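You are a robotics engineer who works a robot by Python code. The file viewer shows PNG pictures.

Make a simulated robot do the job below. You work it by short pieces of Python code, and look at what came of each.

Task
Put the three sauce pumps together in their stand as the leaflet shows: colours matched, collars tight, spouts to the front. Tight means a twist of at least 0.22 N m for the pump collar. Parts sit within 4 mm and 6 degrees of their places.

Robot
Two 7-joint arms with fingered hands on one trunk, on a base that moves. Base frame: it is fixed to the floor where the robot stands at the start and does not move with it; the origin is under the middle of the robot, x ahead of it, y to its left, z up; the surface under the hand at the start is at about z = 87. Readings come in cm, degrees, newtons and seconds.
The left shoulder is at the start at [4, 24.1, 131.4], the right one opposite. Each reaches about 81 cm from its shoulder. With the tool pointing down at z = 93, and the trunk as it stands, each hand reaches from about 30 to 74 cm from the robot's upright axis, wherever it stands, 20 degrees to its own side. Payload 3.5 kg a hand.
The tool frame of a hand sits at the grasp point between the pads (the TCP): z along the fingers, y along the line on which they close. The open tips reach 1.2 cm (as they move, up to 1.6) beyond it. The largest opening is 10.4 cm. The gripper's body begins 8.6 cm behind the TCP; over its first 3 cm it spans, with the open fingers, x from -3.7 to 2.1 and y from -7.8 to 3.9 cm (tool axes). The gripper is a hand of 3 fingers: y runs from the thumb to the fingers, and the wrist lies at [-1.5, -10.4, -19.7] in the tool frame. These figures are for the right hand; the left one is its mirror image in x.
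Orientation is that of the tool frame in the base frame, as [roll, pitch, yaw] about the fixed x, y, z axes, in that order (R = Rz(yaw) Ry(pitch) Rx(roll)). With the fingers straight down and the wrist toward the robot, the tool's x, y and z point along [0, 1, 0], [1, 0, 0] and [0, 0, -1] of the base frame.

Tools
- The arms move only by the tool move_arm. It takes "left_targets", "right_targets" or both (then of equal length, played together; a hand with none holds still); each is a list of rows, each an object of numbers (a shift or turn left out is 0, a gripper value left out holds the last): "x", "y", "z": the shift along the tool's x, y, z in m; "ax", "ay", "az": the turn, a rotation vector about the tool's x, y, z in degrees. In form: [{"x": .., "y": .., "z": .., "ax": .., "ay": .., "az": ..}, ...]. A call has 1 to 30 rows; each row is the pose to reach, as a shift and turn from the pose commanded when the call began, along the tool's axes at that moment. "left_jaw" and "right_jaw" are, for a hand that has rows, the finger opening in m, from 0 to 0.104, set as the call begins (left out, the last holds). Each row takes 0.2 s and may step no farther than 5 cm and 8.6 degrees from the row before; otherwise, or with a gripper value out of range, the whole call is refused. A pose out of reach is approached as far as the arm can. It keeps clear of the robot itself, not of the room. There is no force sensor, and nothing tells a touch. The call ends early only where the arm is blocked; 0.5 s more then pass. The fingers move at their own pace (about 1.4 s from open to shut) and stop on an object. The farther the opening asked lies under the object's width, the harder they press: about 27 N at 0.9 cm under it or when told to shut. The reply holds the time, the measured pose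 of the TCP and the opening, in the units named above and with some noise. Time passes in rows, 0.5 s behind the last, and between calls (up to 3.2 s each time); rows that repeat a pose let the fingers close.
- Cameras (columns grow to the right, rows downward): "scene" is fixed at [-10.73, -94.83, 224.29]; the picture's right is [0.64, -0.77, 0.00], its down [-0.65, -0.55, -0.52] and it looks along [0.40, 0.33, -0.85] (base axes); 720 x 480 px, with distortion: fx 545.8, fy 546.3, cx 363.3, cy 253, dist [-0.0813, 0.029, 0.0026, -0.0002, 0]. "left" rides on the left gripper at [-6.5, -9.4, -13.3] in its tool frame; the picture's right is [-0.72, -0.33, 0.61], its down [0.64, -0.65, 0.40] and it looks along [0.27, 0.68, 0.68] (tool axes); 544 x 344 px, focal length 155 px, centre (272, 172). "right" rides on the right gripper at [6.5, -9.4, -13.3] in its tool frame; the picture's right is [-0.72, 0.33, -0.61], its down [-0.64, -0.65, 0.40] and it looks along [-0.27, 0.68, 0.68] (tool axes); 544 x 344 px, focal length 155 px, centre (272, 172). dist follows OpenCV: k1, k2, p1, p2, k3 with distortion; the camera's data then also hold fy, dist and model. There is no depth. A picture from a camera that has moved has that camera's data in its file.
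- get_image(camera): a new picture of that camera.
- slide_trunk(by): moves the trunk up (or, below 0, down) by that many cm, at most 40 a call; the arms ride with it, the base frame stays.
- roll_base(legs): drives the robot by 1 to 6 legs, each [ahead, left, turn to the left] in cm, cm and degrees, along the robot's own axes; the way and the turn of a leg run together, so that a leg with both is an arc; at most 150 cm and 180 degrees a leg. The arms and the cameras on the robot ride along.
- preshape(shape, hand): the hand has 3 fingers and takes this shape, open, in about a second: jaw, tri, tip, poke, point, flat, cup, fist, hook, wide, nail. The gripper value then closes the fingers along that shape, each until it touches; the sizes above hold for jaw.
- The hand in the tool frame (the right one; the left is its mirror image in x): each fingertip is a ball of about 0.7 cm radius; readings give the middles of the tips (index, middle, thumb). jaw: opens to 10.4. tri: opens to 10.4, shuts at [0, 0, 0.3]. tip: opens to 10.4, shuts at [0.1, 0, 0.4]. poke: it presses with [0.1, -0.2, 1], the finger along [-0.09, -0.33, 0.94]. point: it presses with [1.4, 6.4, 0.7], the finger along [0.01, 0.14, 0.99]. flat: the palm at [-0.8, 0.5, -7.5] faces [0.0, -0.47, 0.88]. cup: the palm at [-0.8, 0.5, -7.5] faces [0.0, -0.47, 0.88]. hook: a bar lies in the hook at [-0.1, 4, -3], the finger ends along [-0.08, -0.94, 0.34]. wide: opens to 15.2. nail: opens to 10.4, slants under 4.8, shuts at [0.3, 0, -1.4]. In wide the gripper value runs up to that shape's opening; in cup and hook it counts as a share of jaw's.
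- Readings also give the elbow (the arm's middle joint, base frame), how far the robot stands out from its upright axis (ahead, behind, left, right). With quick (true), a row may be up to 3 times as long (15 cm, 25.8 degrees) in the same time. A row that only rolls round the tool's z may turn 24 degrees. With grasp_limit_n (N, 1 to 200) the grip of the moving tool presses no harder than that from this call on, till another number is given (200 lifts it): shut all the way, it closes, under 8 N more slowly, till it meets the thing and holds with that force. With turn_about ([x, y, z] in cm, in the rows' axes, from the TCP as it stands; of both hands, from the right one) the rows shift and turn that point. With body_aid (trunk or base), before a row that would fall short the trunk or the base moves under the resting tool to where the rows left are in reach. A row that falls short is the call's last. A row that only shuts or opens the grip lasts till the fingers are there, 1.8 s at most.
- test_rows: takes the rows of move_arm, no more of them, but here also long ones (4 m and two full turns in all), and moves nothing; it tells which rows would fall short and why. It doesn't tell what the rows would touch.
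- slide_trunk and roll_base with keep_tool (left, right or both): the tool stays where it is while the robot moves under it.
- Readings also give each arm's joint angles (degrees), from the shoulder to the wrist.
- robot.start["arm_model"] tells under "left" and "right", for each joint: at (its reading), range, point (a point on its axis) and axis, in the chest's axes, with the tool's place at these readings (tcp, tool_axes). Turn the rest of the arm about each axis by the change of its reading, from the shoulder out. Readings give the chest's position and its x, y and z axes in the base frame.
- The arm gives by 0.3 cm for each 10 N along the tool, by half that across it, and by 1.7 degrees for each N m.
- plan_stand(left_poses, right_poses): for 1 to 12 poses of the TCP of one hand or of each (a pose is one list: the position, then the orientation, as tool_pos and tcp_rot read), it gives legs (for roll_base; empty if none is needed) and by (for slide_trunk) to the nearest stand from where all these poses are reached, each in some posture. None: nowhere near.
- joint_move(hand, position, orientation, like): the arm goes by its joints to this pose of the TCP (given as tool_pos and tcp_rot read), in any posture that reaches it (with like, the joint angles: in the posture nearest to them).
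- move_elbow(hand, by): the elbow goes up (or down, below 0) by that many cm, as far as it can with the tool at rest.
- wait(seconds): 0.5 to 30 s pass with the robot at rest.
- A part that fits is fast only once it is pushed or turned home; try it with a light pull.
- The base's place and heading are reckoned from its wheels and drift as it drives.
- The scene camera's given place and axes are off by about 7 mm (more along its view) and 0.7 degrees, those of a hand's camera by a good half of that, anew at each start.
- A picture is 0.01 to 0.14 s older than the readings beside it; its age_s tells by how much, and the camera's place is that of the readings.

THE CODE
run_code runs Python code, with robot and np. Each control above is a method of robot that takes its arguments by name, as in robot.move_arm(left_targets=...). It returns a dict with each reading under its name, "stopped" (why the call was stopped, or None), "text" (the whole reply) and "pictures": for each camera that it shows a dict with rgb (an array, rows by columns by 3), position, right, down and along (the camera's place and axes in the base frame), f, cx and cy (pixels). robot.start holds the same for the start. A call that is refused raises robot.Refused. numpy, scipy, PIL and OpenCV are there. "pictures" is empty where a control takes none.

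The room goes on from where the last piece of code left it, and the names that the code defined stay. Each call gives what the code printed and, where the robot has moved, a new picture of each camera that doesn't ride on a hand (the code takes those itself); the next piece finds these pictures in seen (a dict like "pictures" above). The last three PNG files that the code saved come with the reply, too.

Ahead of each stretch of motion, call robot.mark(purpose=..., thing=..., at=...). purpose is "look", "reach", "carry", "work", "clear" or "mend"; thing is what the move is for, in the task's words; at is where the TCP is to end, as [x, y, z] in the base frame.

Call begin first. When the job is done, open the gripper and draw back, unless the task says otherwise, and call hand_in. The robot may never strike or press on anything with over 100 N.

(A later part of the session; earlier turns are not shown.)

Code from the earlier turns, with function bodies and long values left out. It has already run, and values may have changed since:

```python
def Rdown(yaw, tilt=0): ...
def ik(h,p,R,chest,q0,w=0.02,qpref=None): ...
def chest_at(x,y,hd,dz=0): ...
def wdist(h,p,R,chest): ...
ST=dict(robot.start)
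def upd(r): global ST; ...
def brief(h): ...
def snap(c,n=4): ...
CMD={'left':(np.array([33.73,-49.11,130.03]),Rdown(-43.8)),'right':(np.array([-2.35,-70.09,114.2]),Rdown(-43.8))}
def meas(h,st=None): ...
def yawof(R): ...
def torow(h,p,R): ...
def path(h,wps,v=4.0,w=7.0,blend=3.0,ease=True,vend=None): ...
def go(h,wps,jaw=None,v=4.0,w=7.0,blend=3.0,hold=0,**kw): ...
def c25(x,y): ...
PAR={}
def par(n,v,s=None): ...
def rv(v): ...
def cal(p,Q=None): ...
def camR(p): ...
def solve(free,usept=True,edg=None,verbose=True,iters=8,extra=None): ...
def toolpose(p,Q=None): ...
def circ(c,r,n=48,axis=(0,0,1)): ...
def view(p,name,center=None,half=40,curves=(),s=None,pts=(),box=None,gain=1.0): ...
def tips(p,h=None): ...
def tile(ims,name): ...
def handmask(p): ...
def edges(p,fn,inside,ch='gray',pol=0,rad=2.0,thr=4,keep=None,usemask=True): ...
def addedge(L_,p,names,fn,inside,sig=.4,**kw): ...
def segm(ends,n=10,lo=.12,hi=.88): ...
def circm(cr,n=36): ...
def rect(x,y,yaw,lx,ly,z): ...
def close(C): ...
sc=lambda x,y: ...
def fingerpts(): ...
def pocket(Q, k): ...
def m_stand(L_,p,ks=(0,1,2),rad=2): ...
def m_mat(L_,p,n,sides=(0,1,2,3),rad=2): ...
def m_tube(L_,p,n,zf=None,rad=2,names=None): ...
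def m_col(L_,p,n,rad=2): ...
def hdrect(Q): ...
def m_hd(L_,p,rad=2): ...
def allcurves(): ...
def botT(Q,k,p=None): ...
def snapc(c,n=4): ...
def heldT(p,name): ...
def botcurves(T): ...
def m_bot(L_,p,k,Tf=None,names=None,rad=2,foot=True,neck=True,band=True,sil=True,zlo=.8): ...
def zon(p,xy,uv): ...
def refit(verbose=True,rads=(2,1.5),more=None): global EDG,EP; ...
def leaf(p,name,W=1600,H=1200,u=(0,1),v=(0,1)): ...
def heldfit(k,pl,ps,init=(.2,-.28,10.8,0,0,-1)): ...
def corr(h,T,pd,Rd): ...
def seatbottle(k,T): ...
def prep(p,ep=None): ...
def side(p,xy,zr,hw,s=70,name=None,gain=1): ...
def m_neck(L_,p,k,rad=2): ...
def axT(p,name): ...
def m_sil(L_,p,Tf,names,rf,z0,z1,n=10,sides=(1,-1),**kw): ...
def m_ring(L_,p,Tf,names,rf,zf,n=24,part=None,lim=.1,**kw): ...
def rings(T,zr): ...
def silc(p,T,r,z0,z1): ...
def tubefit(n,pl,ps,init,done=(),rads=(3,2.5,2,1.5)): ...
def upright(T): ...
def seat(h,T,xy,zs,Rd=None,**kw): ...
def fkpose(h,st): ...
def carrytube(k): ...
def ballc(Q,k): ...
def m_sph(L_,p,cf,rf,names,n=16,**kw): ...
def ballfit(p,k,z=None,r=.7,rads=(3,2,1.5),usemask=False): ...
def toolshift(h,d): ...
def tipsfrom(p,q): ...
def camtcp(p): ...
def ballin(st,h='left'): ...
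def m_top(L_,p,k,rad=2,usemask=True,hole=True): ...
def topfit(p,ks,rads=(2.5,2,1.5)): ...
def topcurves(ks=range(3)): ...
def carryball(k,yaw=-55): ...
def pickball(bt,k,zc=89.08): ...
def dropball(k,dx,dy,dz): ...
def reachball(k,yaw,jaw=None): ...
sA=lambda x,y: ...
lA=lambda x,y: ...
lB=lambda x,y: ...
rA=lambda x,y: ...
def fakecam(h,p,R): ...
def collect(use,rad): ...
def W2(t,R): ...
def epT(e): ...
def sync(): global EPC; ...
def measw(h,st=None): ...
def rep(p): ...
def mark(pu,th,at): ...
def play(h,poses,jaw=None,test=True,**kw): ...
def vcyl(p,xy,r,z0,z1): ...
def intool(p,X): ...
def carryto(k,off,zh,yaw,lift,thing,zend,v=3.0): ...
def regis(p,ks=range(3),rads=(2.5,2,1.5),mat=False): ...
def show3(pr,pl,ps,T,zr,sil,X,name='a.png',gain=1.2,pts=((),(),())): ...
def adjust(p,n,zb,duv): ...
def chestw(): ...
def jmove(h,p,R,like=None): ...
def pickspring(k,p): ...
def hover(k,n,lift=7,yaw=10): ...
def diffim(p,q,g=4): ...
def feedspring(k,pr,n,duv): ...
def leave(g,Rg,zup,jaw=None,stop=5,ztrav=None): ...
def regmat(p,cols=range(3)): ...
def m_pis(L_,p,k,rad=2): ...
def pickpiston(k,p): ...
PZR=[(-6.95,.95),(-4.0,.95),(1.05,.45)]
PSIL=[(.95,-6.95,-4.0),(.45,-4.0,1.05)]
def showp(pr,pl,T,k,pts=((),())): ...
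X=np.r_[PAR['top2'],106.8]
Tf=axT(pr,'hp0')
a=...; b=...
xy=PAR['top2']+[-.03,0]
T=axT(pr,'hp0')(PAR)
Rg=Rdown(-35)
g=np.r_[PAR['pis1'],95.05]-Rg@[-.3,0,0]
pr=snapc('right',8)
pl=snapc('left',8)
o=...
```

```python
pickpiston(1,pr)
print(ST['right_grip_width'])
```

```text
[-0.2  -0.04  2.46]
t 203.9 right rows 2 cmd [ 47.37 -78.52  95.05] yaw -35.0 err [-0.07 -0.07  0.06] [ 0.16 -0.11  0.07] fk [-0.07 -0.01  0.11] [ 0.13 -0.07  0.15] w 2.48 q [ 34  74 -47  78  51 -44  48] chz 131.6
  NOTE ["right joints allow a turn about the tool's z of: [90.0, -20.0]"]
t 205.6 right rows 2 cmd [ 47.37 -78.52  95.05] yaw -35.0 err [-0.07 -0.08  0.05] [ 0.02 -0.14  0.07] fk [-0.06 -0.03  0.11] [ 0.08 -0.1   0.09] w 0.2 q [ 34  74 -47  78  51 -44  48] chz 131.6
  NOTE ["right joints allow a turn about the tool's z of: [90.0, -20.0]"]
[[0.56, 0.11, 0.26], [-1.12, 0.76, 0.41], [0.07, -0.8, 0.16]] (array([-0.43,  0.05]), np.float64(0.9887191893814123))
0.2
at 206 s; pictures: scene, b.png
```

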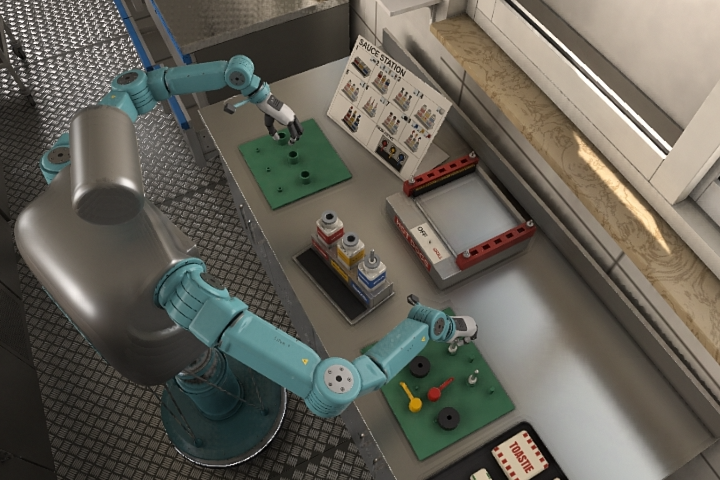

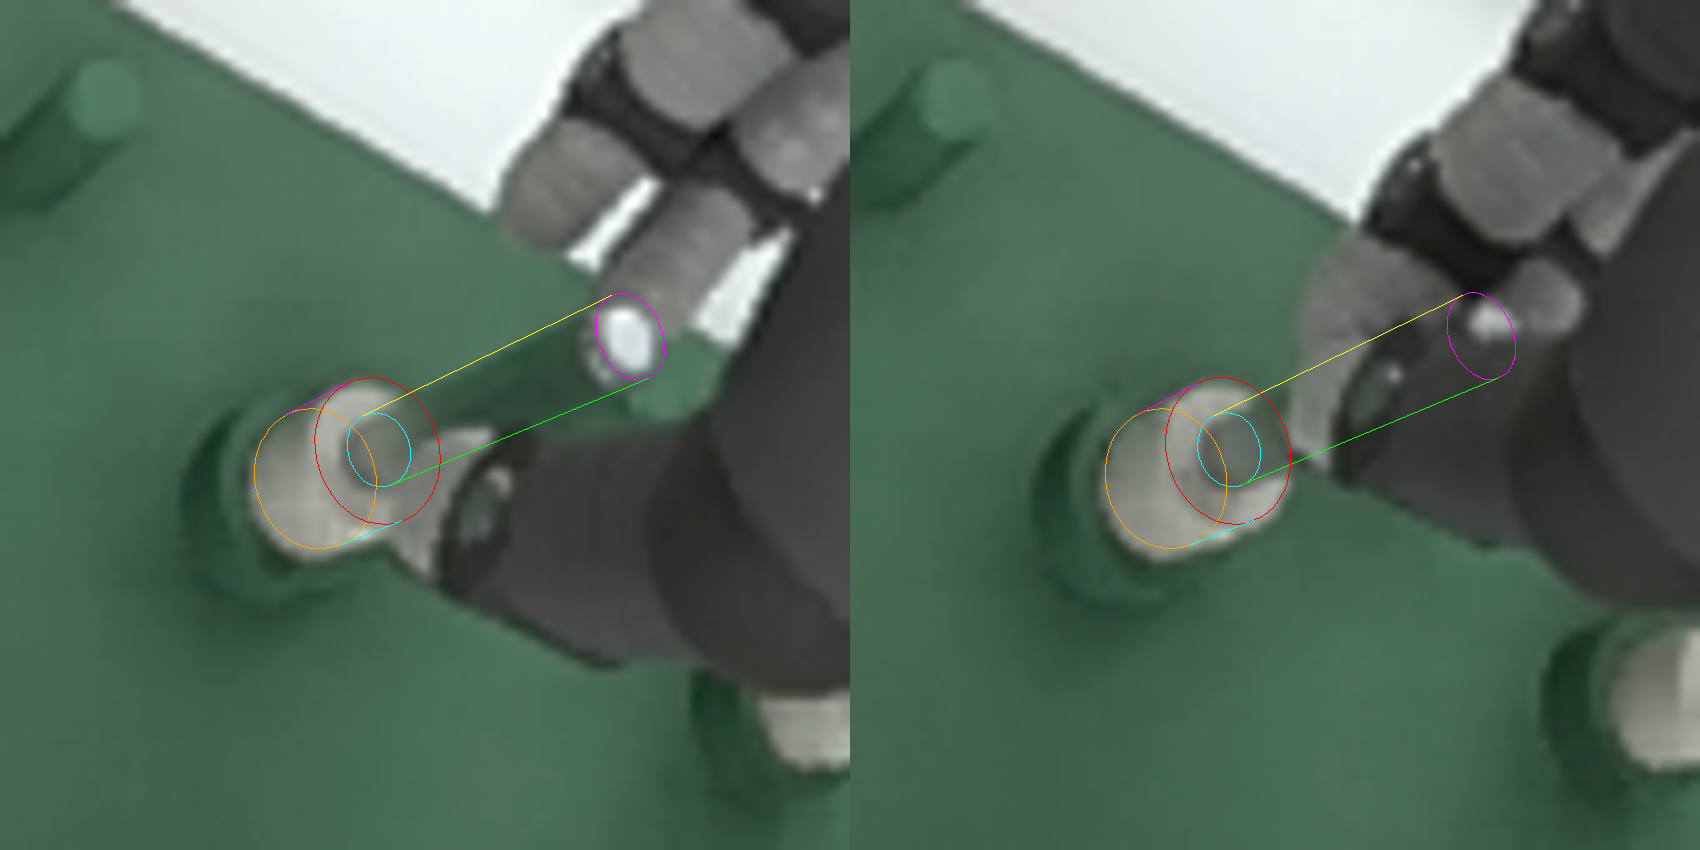

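```python
def carryvia(k,off,zh,yaw,lift,thing,zend,vias,v=3.5):
    Rp=Rdown(yaw); t=np.r_[PAR['top%d'%k],zh]-Rp@[off[0],off[1],0]; p0,R0=CMD['right']; y0=yawof(R0)
    mark('carry',thing,[t[0],t[1],zend])
    ps=[(p0+[0,0,z],R0) for z in(.7,2.0)]; keep=CMD['right']; CMD['right']=ps[-1]
    w=[(p0+[0,0,lift+2],R0)]+[(np.array(q,float),Rdown(y0+(q[1]-p0[1])/(t[1]-p0[1])*(yaw-y0))) for q in vias]+[(t,Rp)]
    ps+=path('right',w,v,7,2.5); CMD['right']=keep
    play('right',ps); print(ST['right_fingertips'],ballin(ST,'right'))
    return snapc('right',8),snapc('left',8)
def fitpis(pr,pl,n,k,init):
    regis(pr); regis(pl); par(n,init,[.15,.15,.1,6,6]); Tf=axT(pr,n)
    for rad in (2.5,2,1.5):
        E=[]
        a=m_sil(E,pr,Tf,[n],lambda Q:.96,-5.9,-4.3,6,pol=0,rad=rad,thr=4,sig=.4)
        a+=m_ring(E,pr,Tf,[n],lambda Q:.96,lambda Q:-4.0,part='far',lim=-.2,pol=1,rad=rad,thr=8,sig=.4)
        b=m_sil(E,pl,Tf,[n],lambda Q:.96,-6.2,-4.3,6,pol=1,rad=rad,thr=4,sig=.4)
        b+=m_sil(E,pl,Tf,[n],lambda Q:.45,-3.3,-1.5,6,pol=-1,rad=rad,thr=3,sig=.5)
        solve([n],usept=False,edg=E,verbose=rad==1.5)
    T=Tf(PAR); print(T[0],T[1][:,2],T[0]-6.95*T[1][:,2],PAR['top%d'%k]); showp(pr,pl,T,k,(a,b)); return T
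pr,pl=carryvia(1,(-.38,0),112.5,10,6,'pump piston',108.8,[(51.5,-59,112.5),(52.5,-49,113)])
T=fitpis(pr,pl,'hp1',1,[-.4,.03,0,1,0])
```

```text
t 209.4 right rows 17 cmd [ 48.74 -41.62 112.5 ] yaw 10.0 err [-0.16  0.08 -0.09] [ 0.    0.   -0.03] fk [-0.12  0.09  0.07] [-0.08 -0.07 -0.03] w 0.19 q [ 60  54 -48 122  54 -85  43] chz 131.65
  NOTE ["right joints allow a turn about the tool's z of: [130.0, -200.0]"]
[[0.56, 0.11, 0.26], [-1.12, 0.93, 0.38], [0.07, -1.0, 0.23]] (array([-0.56, -0.06]), np.float64(1.1345234894580332))
n 36 med|r| 0.35
  hp1 [-0.27  0.01  0.    2.18 -1.37] +- [0.11 0.05 0.1  0.67 1.29]
[ 48.64 -41.77 112.39] [0.03 0.03 1.  ] [ 48.4  -41.98 105.45] [ 48.8  -41.99]
at 209 s; pictures: scene, a.png
```

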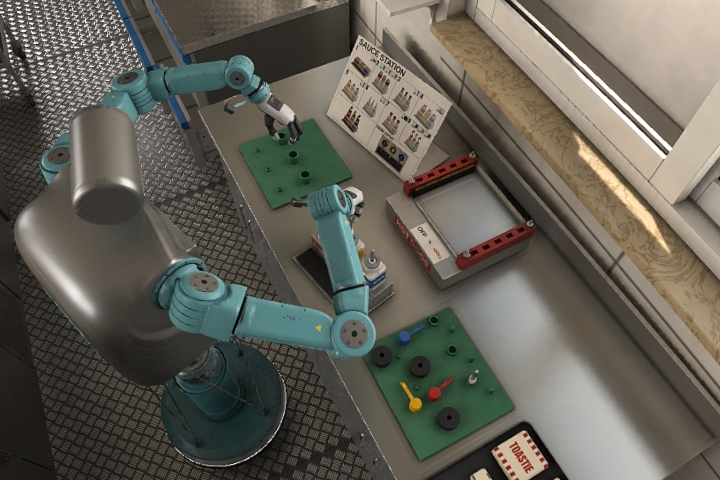

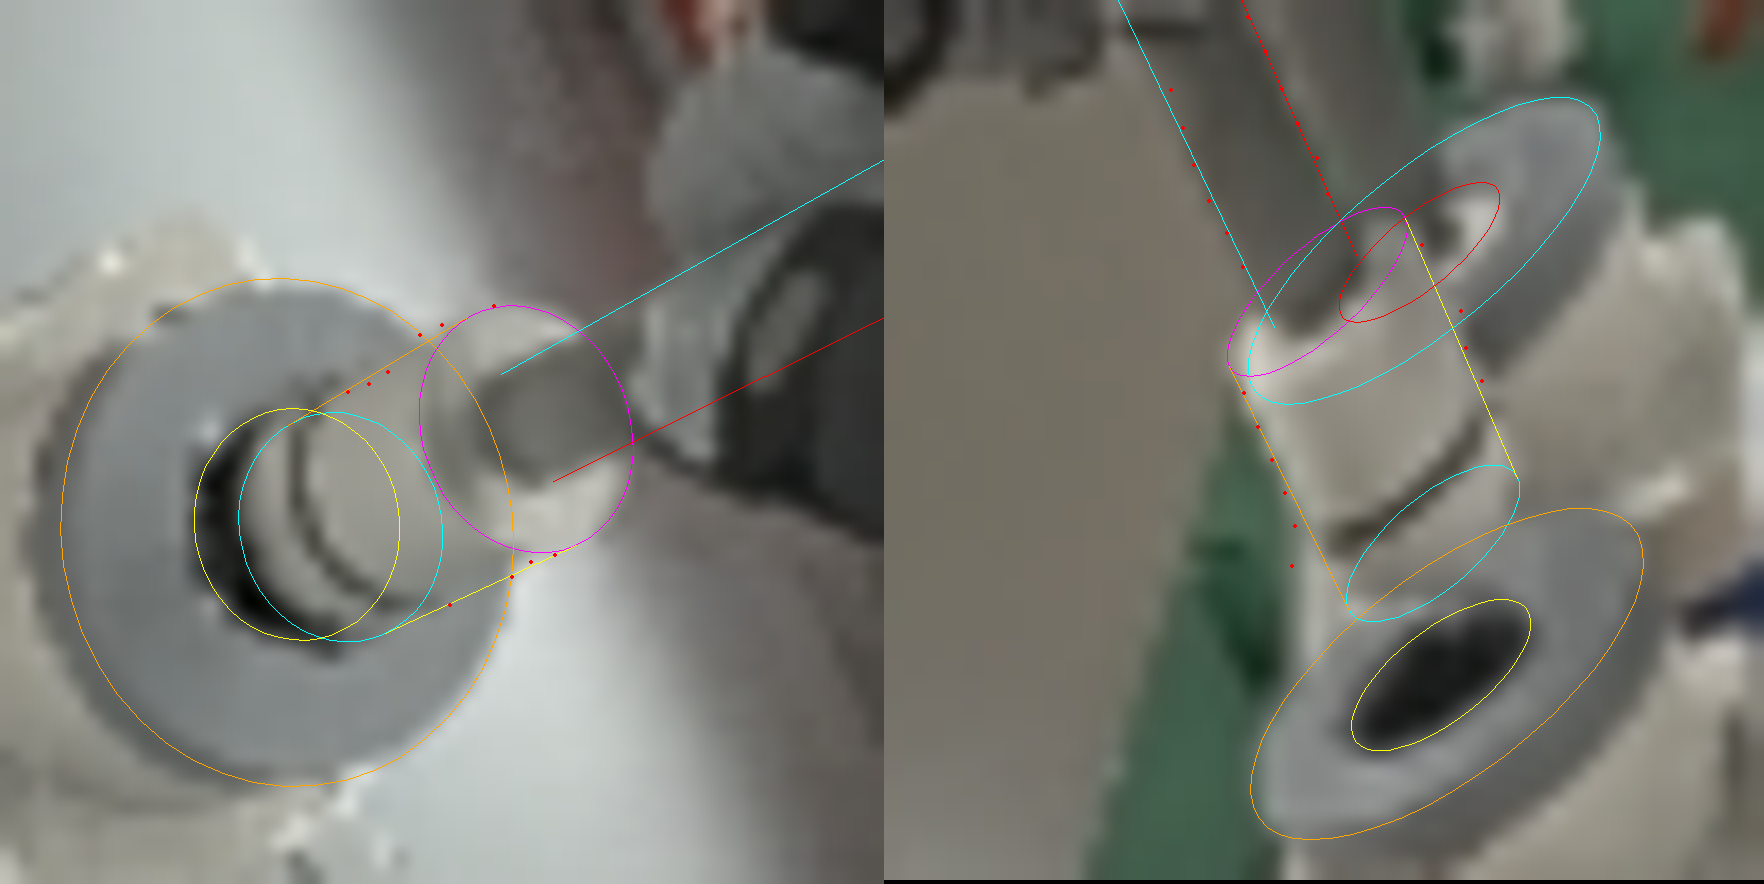

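```python
xy=PAR['top1']+[-.05,0]
seat('right',T,xy,[112.0,111.5,111.1,110.7,110.2,109.5,108.8,108.5])
pr=snapc('right',6); pl=snapc('left',6); regis(pr); regis(pl); print(ST['right_fingertips'])
T=axT(pr,'hp1')(PAR); print(T[0],T[1][:,2]); showp(pr,pl,T,1)
```

```text
t 211.3 right rows 8 cmd [ 48.84 -41.84 108.61] yaw 10.0 err [-0.12  0.07  0.13] [-0.09  0.16 -0.15] fk [-0.05  0.04  0.1 ] [-0.15  0.13 -0.06] w 0.19 q [ 53  56 -49 123  49 -77  44] chz 131.65
  NOTE ["right joints allow a turn about the tool's z of: [130.0, -200.0]"]
[[0.56, 0.11, 0.26], [-1.12, 0.93, 0.38], [0.07, -1.0, 0.23]]
[ 48.82 -42.03 108.61] [0. 0. 1.]
at 211 s; pictures: scene, a.png
```

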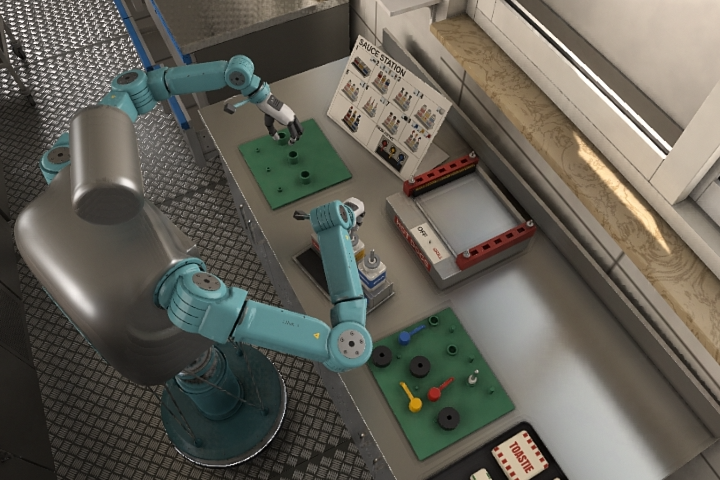

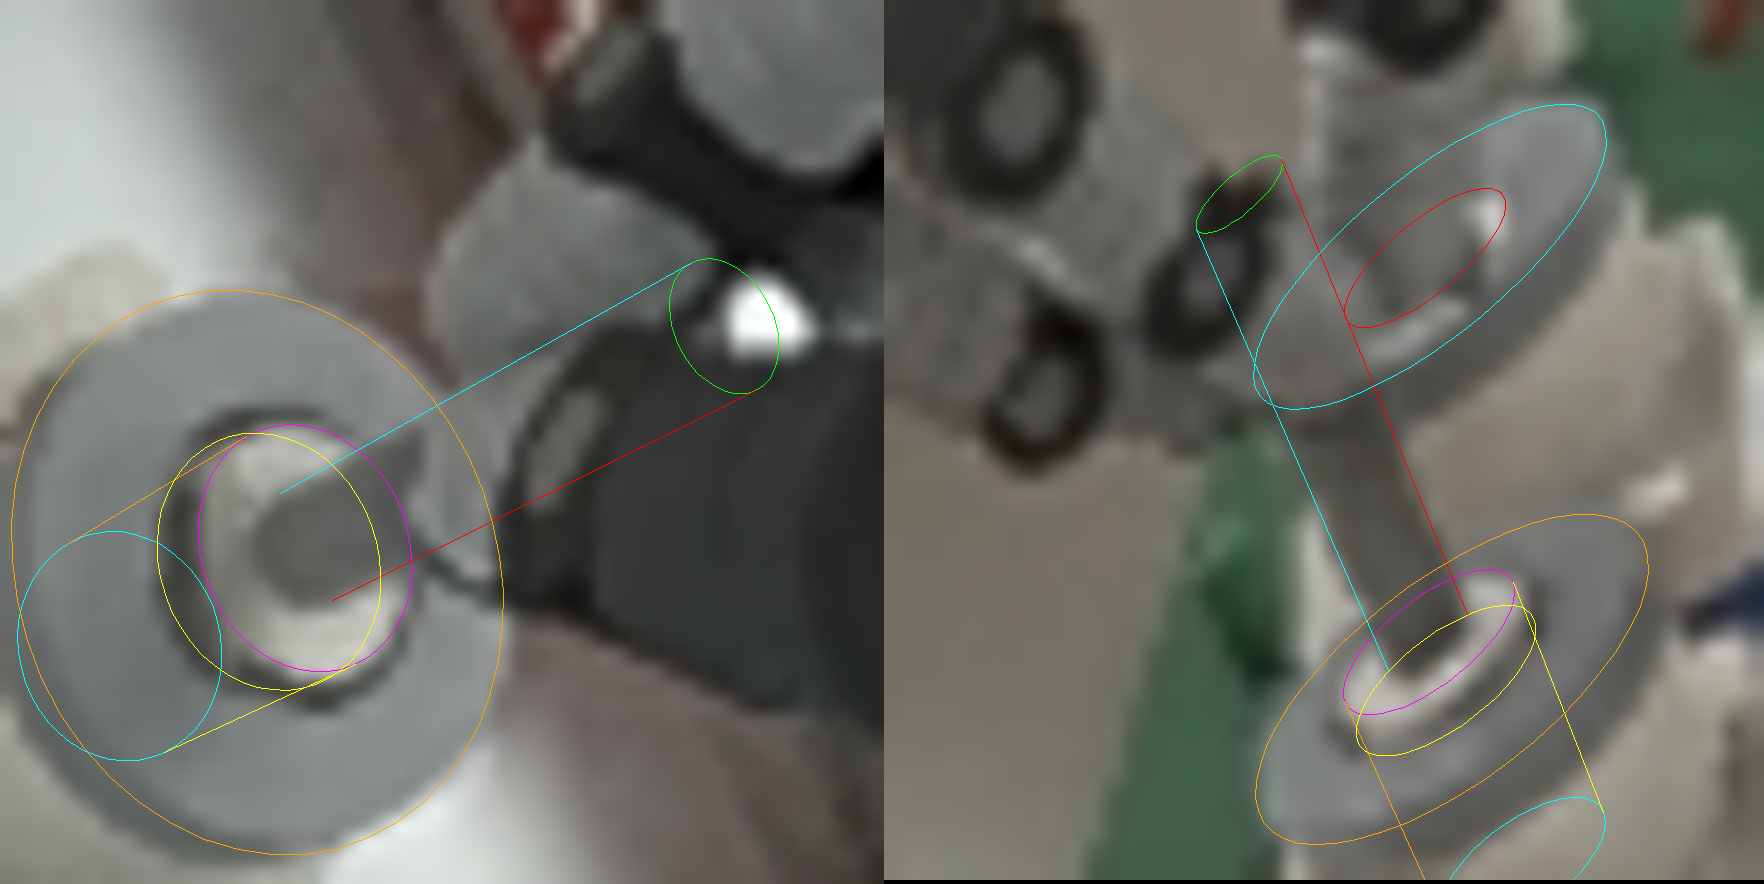

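```python
mark('clear','pump piston',CMD['right'][0]+[0,0,3])
play('right',[CMD['right']],jaw=2.6)
Rg=Rdown(-42); g=np.r_[PAR['pis2'],95.05]-Rg@[-.3,0,0]
mark('reach','pump piston',g)
leave(g,Rg,113.5,stop=3.5)
pr=snapc('right',8); pl=snapc('left',8); regis(pl); regmat(pr)
E=[]; o=m_pis(E,pr,2,1.5)
print(len(o),intool(pr,np.r_[PAR['pis2'],96.]))
tile([view(pr,None,center=np.r_[PAR['pis2'],93],half=30,s=14,gain=1.3,pts=o,curves=vcyl(pr,PAR['pis2'],.45,91,96.1)+vcyl(pr,PAR['pis2'],.96,89.5,91.)),side(pl,PAR['top1'],(101,112),4,s=76,gain=1.2)],'a.png')
```

```text
t 212.7 right rows 1 cmd [ 48.84 -41.84 108.61] yaw 10.0 err [-0.13  0.08  0.15] [-0.09  0.16 -0.15] fk [-0.05  0.04  0.1 ] [-0.15  0.13 -0.06] w 2.59 q [ 53  56 -49 123  49 -77  44] chz 131.65
  NOTE ["right joints allow a turn about the tool's z of: [130.0, -200.0]"]
t 216.4 right rows 16 cmd [ 43.73 -87.45  98.55] yaw -42.0 err [-0.05  0.09 -0.06] [ 0.06  0.22 -0.03] fk [-0.    0.05  0.06] [ 0.04  0.15 -0.04] w 2.58 q [ 36  79 -46  67  65 -42  36] chz 131.55
  NOTE ["right joints allow a turn about the tool's z of: [80.0, -10.0]"]
[ 0.09 -0.06 -0.07 -0.13 -0.02  0.15]
18 [-0.34 -0.04  2.45]
at 216 s; pictures: scene, a.png
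```

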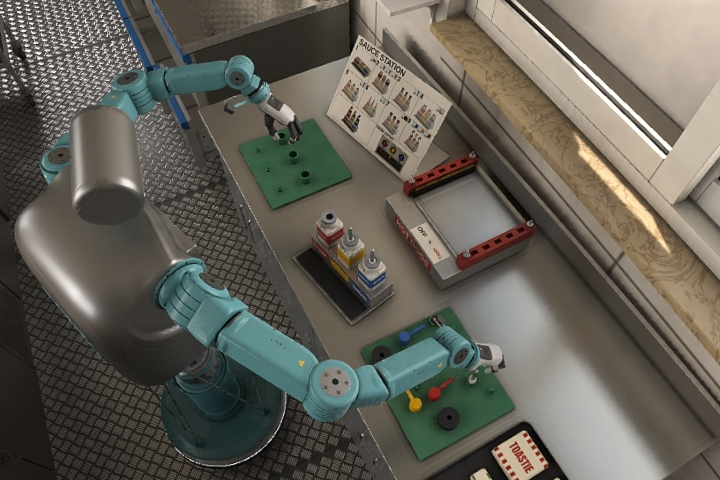

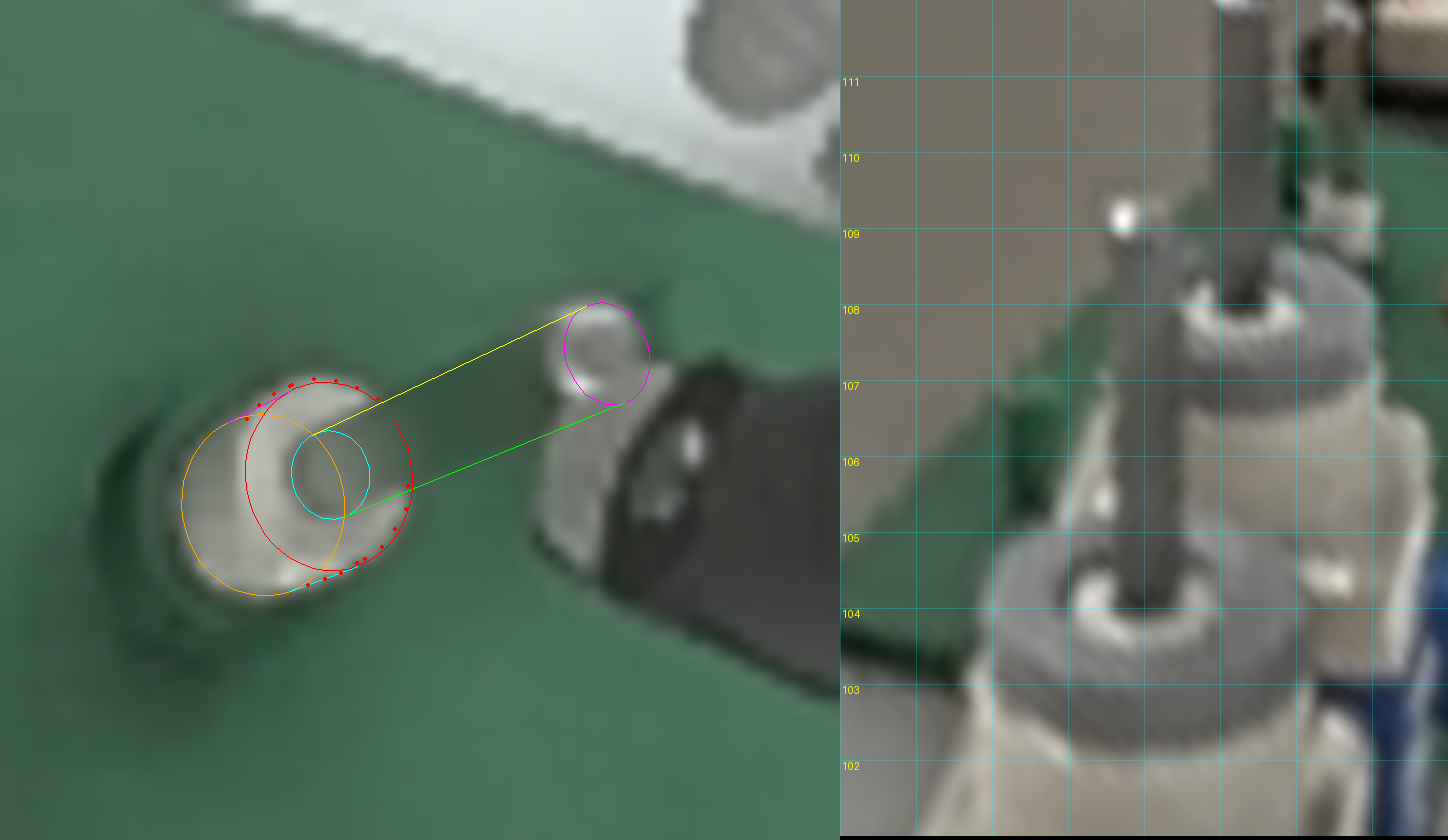

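```python
pickpiston(2,pr)
print(ST['right_grip_width'])
```

```text
[-0.34 -0.04  2.45]
t 217.2 right rows 2 cmd [ 43.67 -87.45  95.05] yaw -42.0 err [ 0.09  0.04 -0.07] [ 0.06  0.22 -0.03] fk [-0.04  0.06 -0.  ] [ 0.09  0.18 -0.12] w 2.58 q [ 39  77 -54  64  65 -37  38] chz 131.18
  NOTE ["right joints allow a turn about the tool's z of: [80.0, -10.0]"]
t 218.9 right rows 2 cmd [ 43.67 -87.45  95.05] yaw -42.0 err [ 0.09  0.03 -0.06] [ 0.06  0.22 -0.03] fk [ 0.   0.1 -0. ] [ 0.08  0.17 -0.08] w 0.13 q [ 39  77 -54  64  65 -37  38] chz 131.18
  NOTE ["right joints allow a turn about the tool's z of: [80.0, -10.0]"]
[[0.65, 0.64, 0.38], [-1.13, 0.58, 0.45], [0.06, -0.99, 0.32]] (array([-0.22,  0.03]), np.float64(1.0610954863129651))
0.13
at 219 s; pictures: scene, b.png
```

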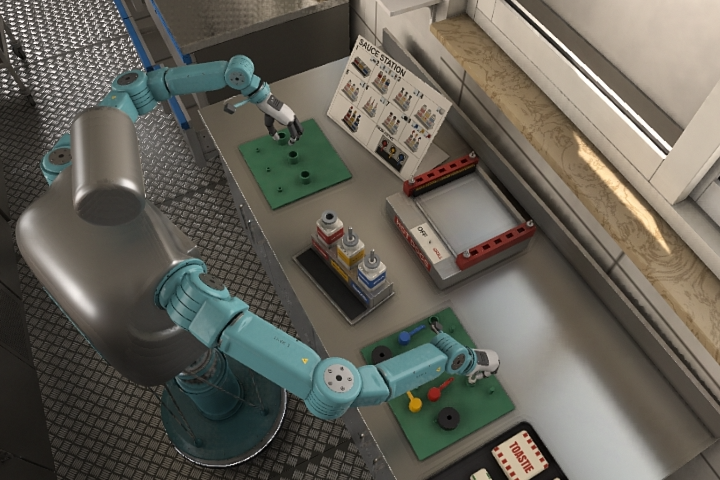

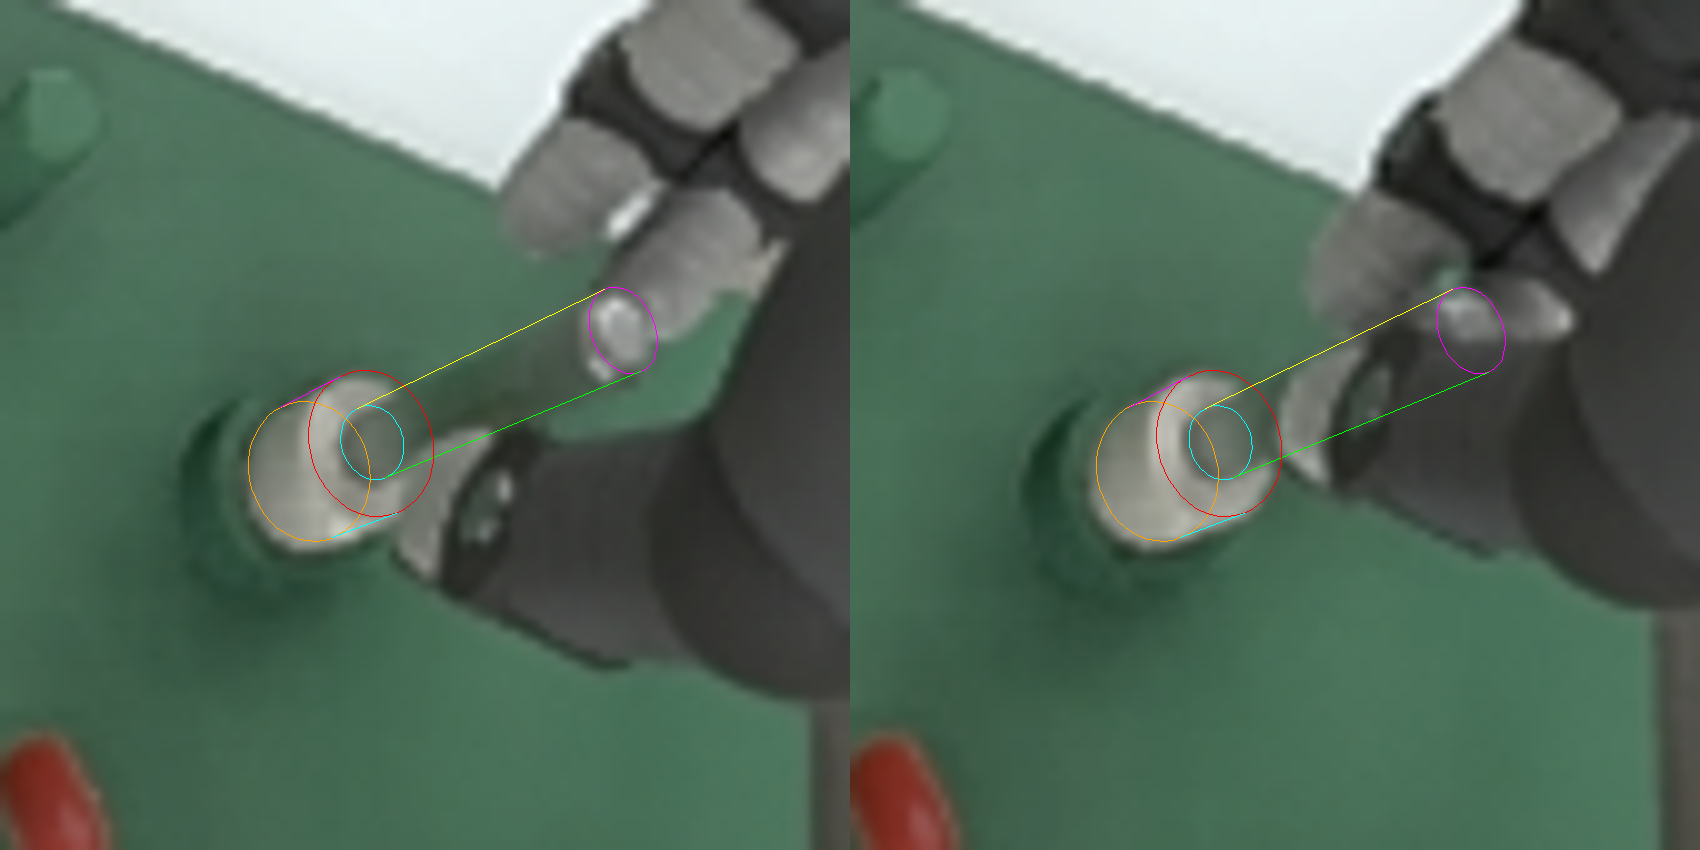

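```python
pr,pl=carryvia(0,(-.28,0),112.5,15,6,'pump piston',108.6,[(51.0,-59,112.5),(53.8,-40,113)],v=4)
T=fitpis(pr,pl,'hp2',0,[-.25,.03,0,1,0])
```

```text
t 223.4 right rows 20 cmd [ 50.35 -32.61 112.5 ] yaw 15.0 err [ 0.13  0.1  -0.03] [-0.1  -0.03  0.17] fk [0.01 0.08 0.04] [-0.07  0.02  0.21] w 0.12 q [ 66  38 -54 117  49 -90  45] chz 131.56
  NOTE ["right joints allow a turn about the tool's z of: [150.0, -190.0]"]
[[0.65, 0.64, 0.38], [-1.15, 0.65, 0.42], [0.15, -0.87, 0.21]] (array([-0.25,  0.1 ]), np.float64(1.0515311019747764))
n 35 med|r| 0.64
  hp2 [-0.11 -0.23 -0.    0.53  1.69] +- [0.12 0.06 0.1  0.75 1.41]
[ 50.26 -32.71 112.27] [ 0.02 -0.03  1.  ] [ 50.14 -32.53 105.32] [ 50.42 -32.89]
at 223 s; pictures: scene, a.png
```

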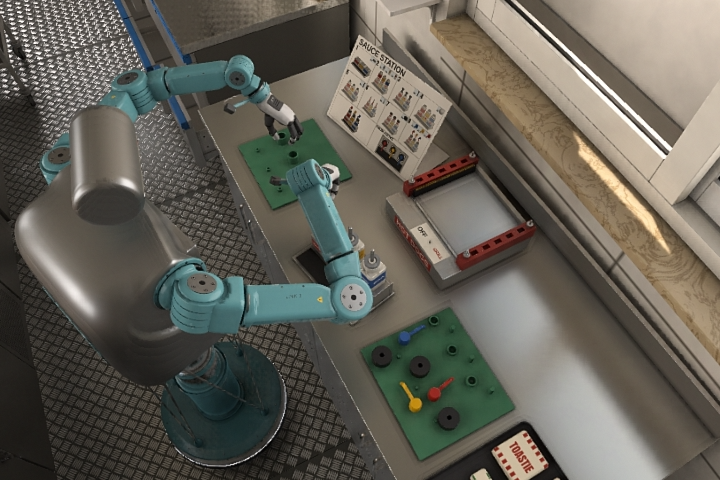

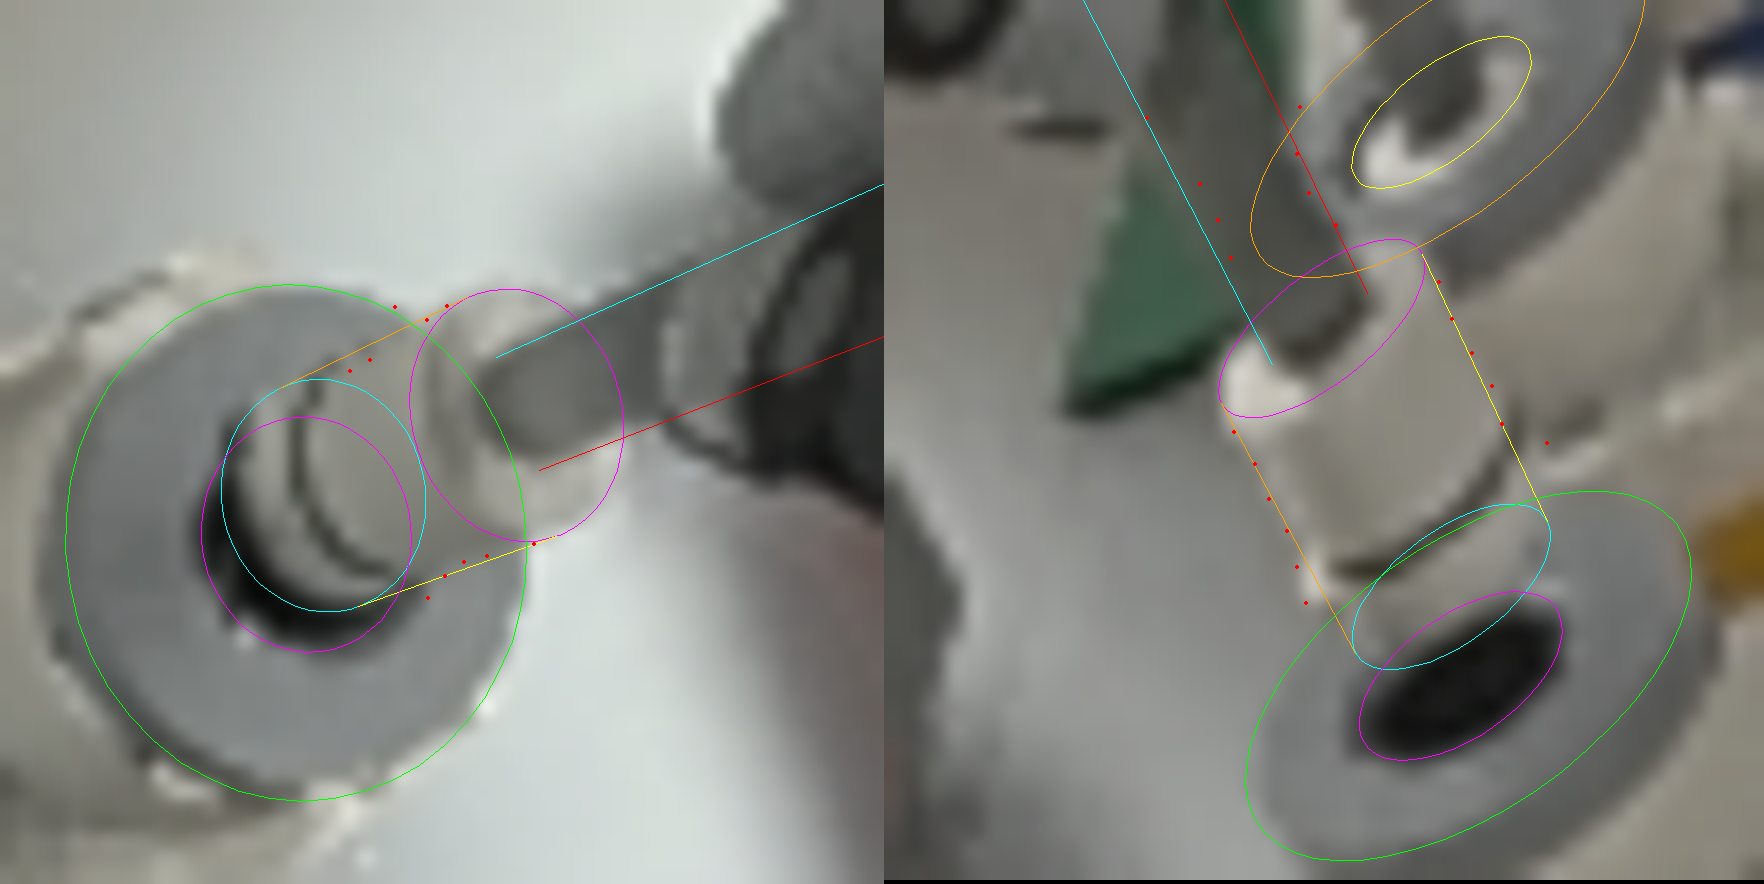

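```python
xy=PAR['top0']+[-.02,0.03]
seat('right',T,xy,[111.8,111.35])
pr=snapc('right',8); pl=snapc('left',8)
T=fitpis(pr,pl,'hp2',0,PAR['hp2']); print(PAR['im%d'%pr['id']])
X=np.r_[PAR['top0'],106.8]
tile([view(p,None,center=X,half=h_,s=s_,gain=1.0) for p,h_,s_ in((pr,26,17),(pl,22,20))],'b.png')
```

```text
t 224.3 right rows 2 cmd [ 50.48 -32.76 111.58] yaw 15.0 err [ 0.03  0.04 -0.08] [ 0.28 -0.03  0.18] fk [-0.03  0.06  0.15] [ 0.3  -0.12  0.28] w 0.19 q [ 65  39 -55 118  47 -89  45] chz 131.56
  NOTE ["right joints allow a turn about the tool's z of: [130.0, -200.0]"]
n 32 med|r| 0.58
  hp2 [-0.1  -0.24 -0.    2.03  2.02] +- [0.12 0.06 0.1  0.77 1.37]
[ 50.38 -32.93 111.32] [ 0.03 -0.01  1.  ] [ 50.2  -32.89 104.38] [ 50.42 -32.89]
[ 0.09  0.   -0.17  0.12 -0.01 -0.07]
at 224 s; pictures: scene, a.png, b.png
```

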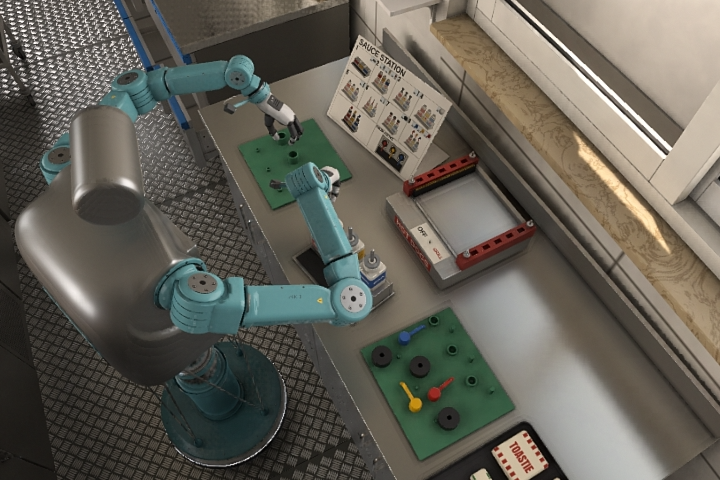

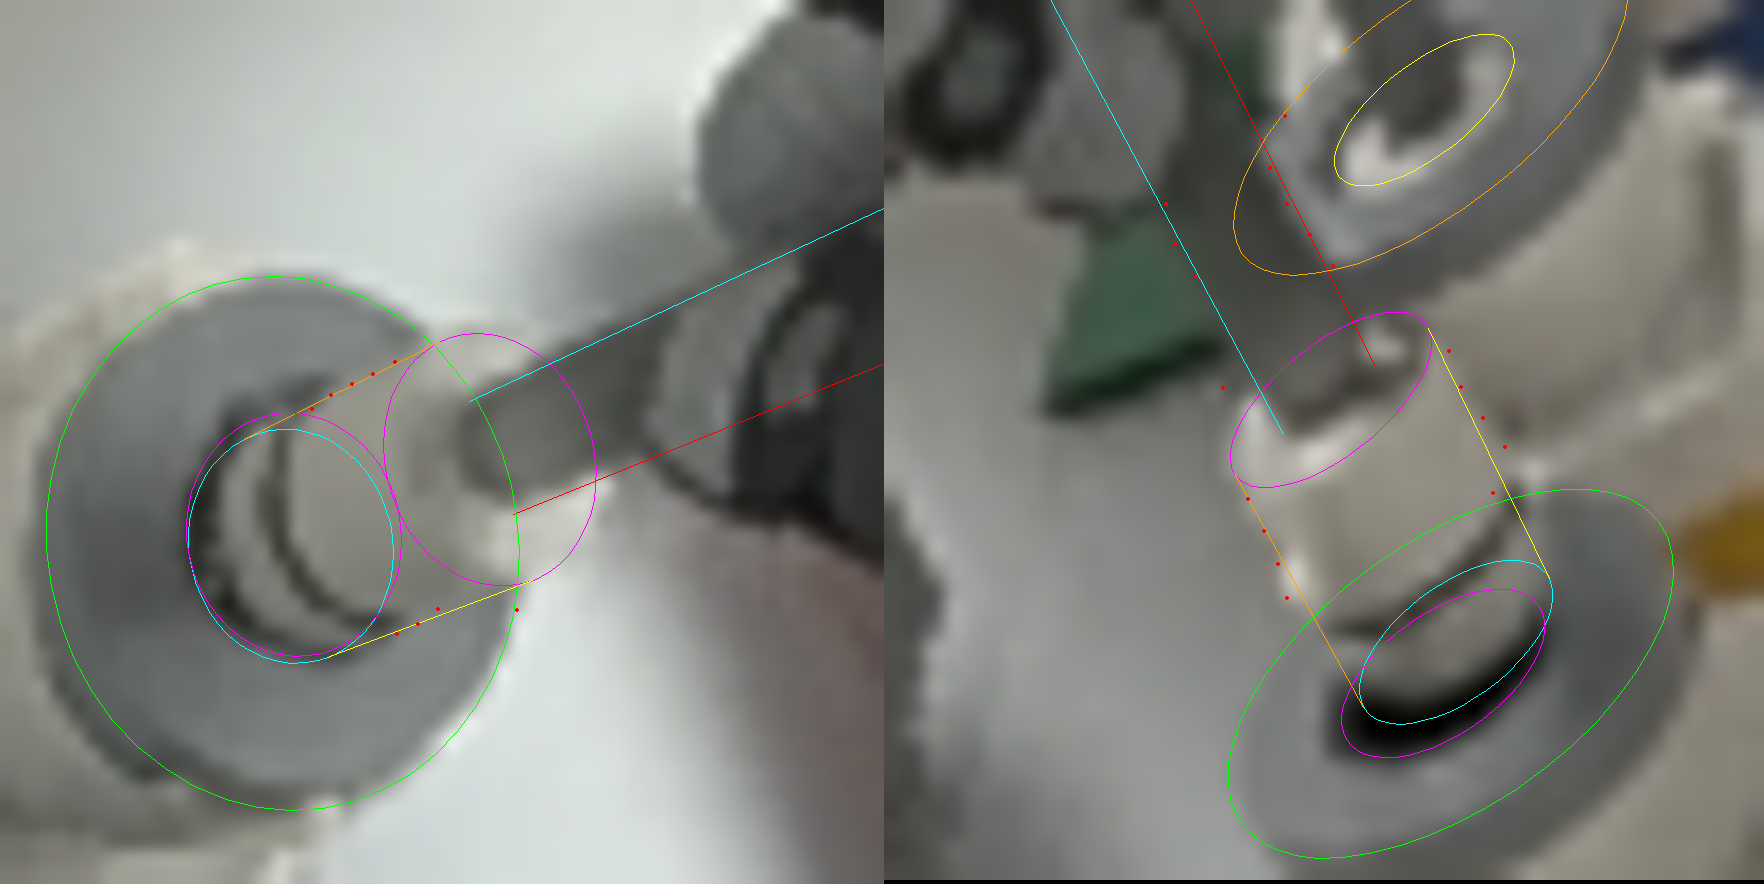

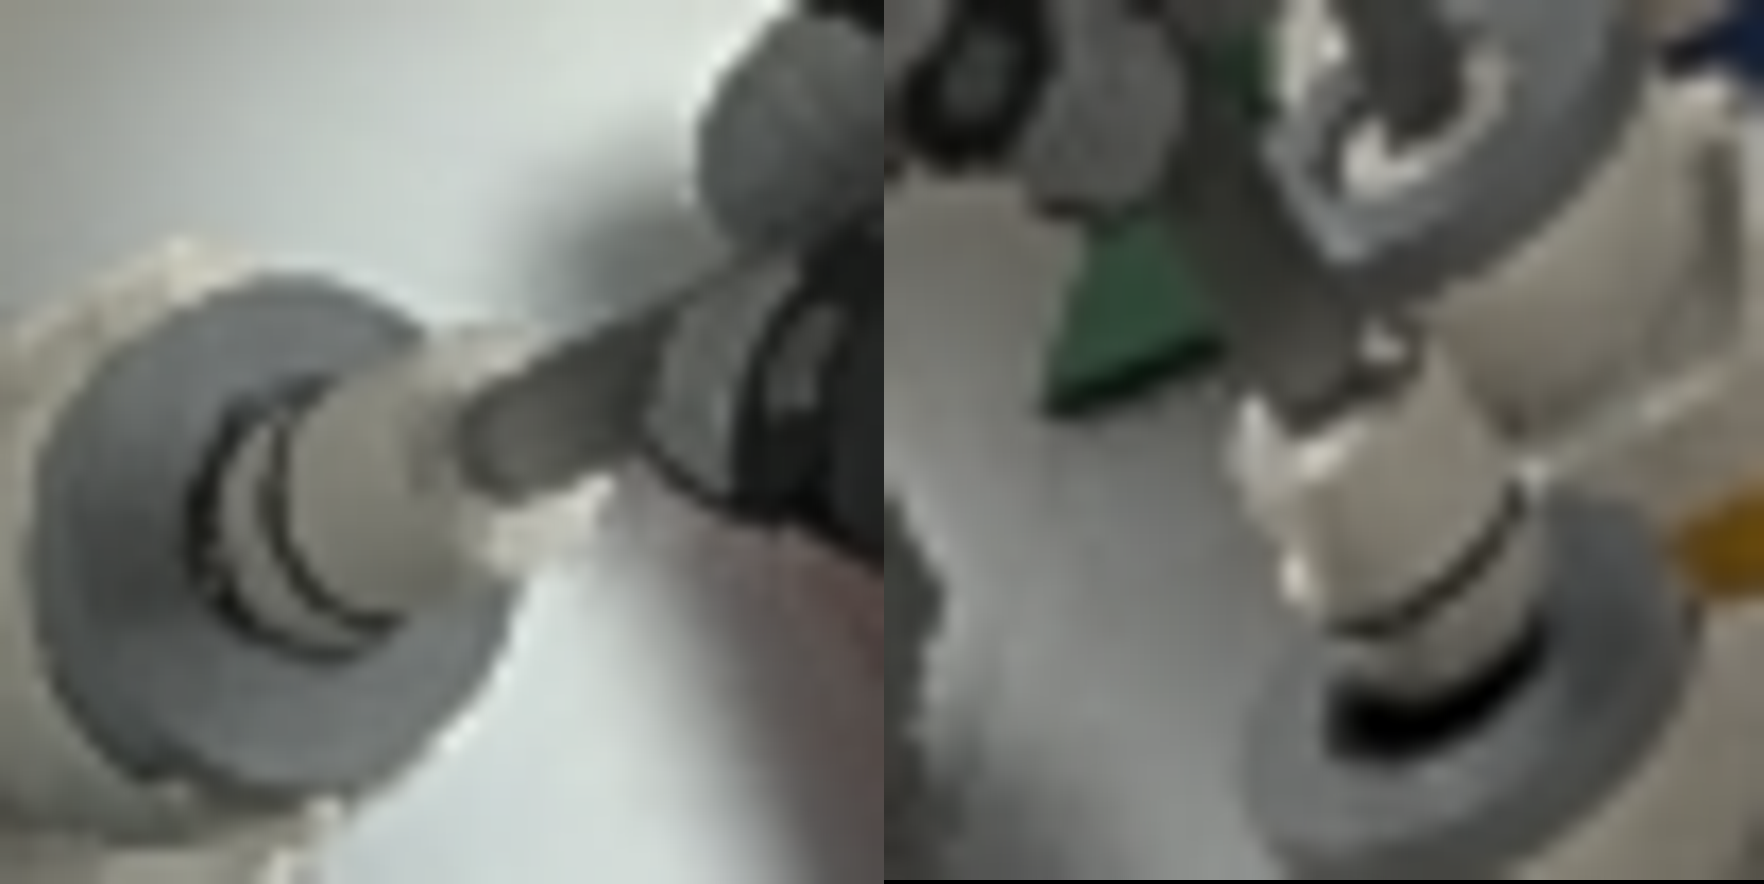

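```python
PAR['hp2'][3:]=[1.4,2.0]; T=axT(pr,'hp2')(PAR); print(T[0]-6.95*T[1][:,2])
seat('right',T,PAR['top0']+[-.02,0],[111.0,110.6,110.1,109.4,108.7,108.4])
pr=snapc('right',6); pl=snapc('left',6); regis(pr); regis(pl); print(ST['right_fingertips'])
T=axT(pr,'hp2')(PAR); print(T[0],T[1][:,2]); showp(pr,pl,T,0)
```

```text
[ 50.27 -32.87 104.38]
t 226.0 right rows 6 cmd [ 50.49 -32.71 108.66] yaw 15.0 err [0.11 0.07 0.14] [0.06 0.12 0.1 ] fk [0.01 0.08 0.11] [0.06 0.2  0.24] w 0.06 q [ 61  39 -58 118  42 -86  46] chz 131.56
  NOTE ["right joints allow a turn about the tool's z of: [130.0, -200.0]"]
[[0.65, 0.64, 0.38], [-1.15, 0.65, 0.42], [-0.02, -0.88, 0.27]]
[ 50.34 -32.84 108.58] [0. 0. 1.]
at 226 s; pictures: scene, a.png
```

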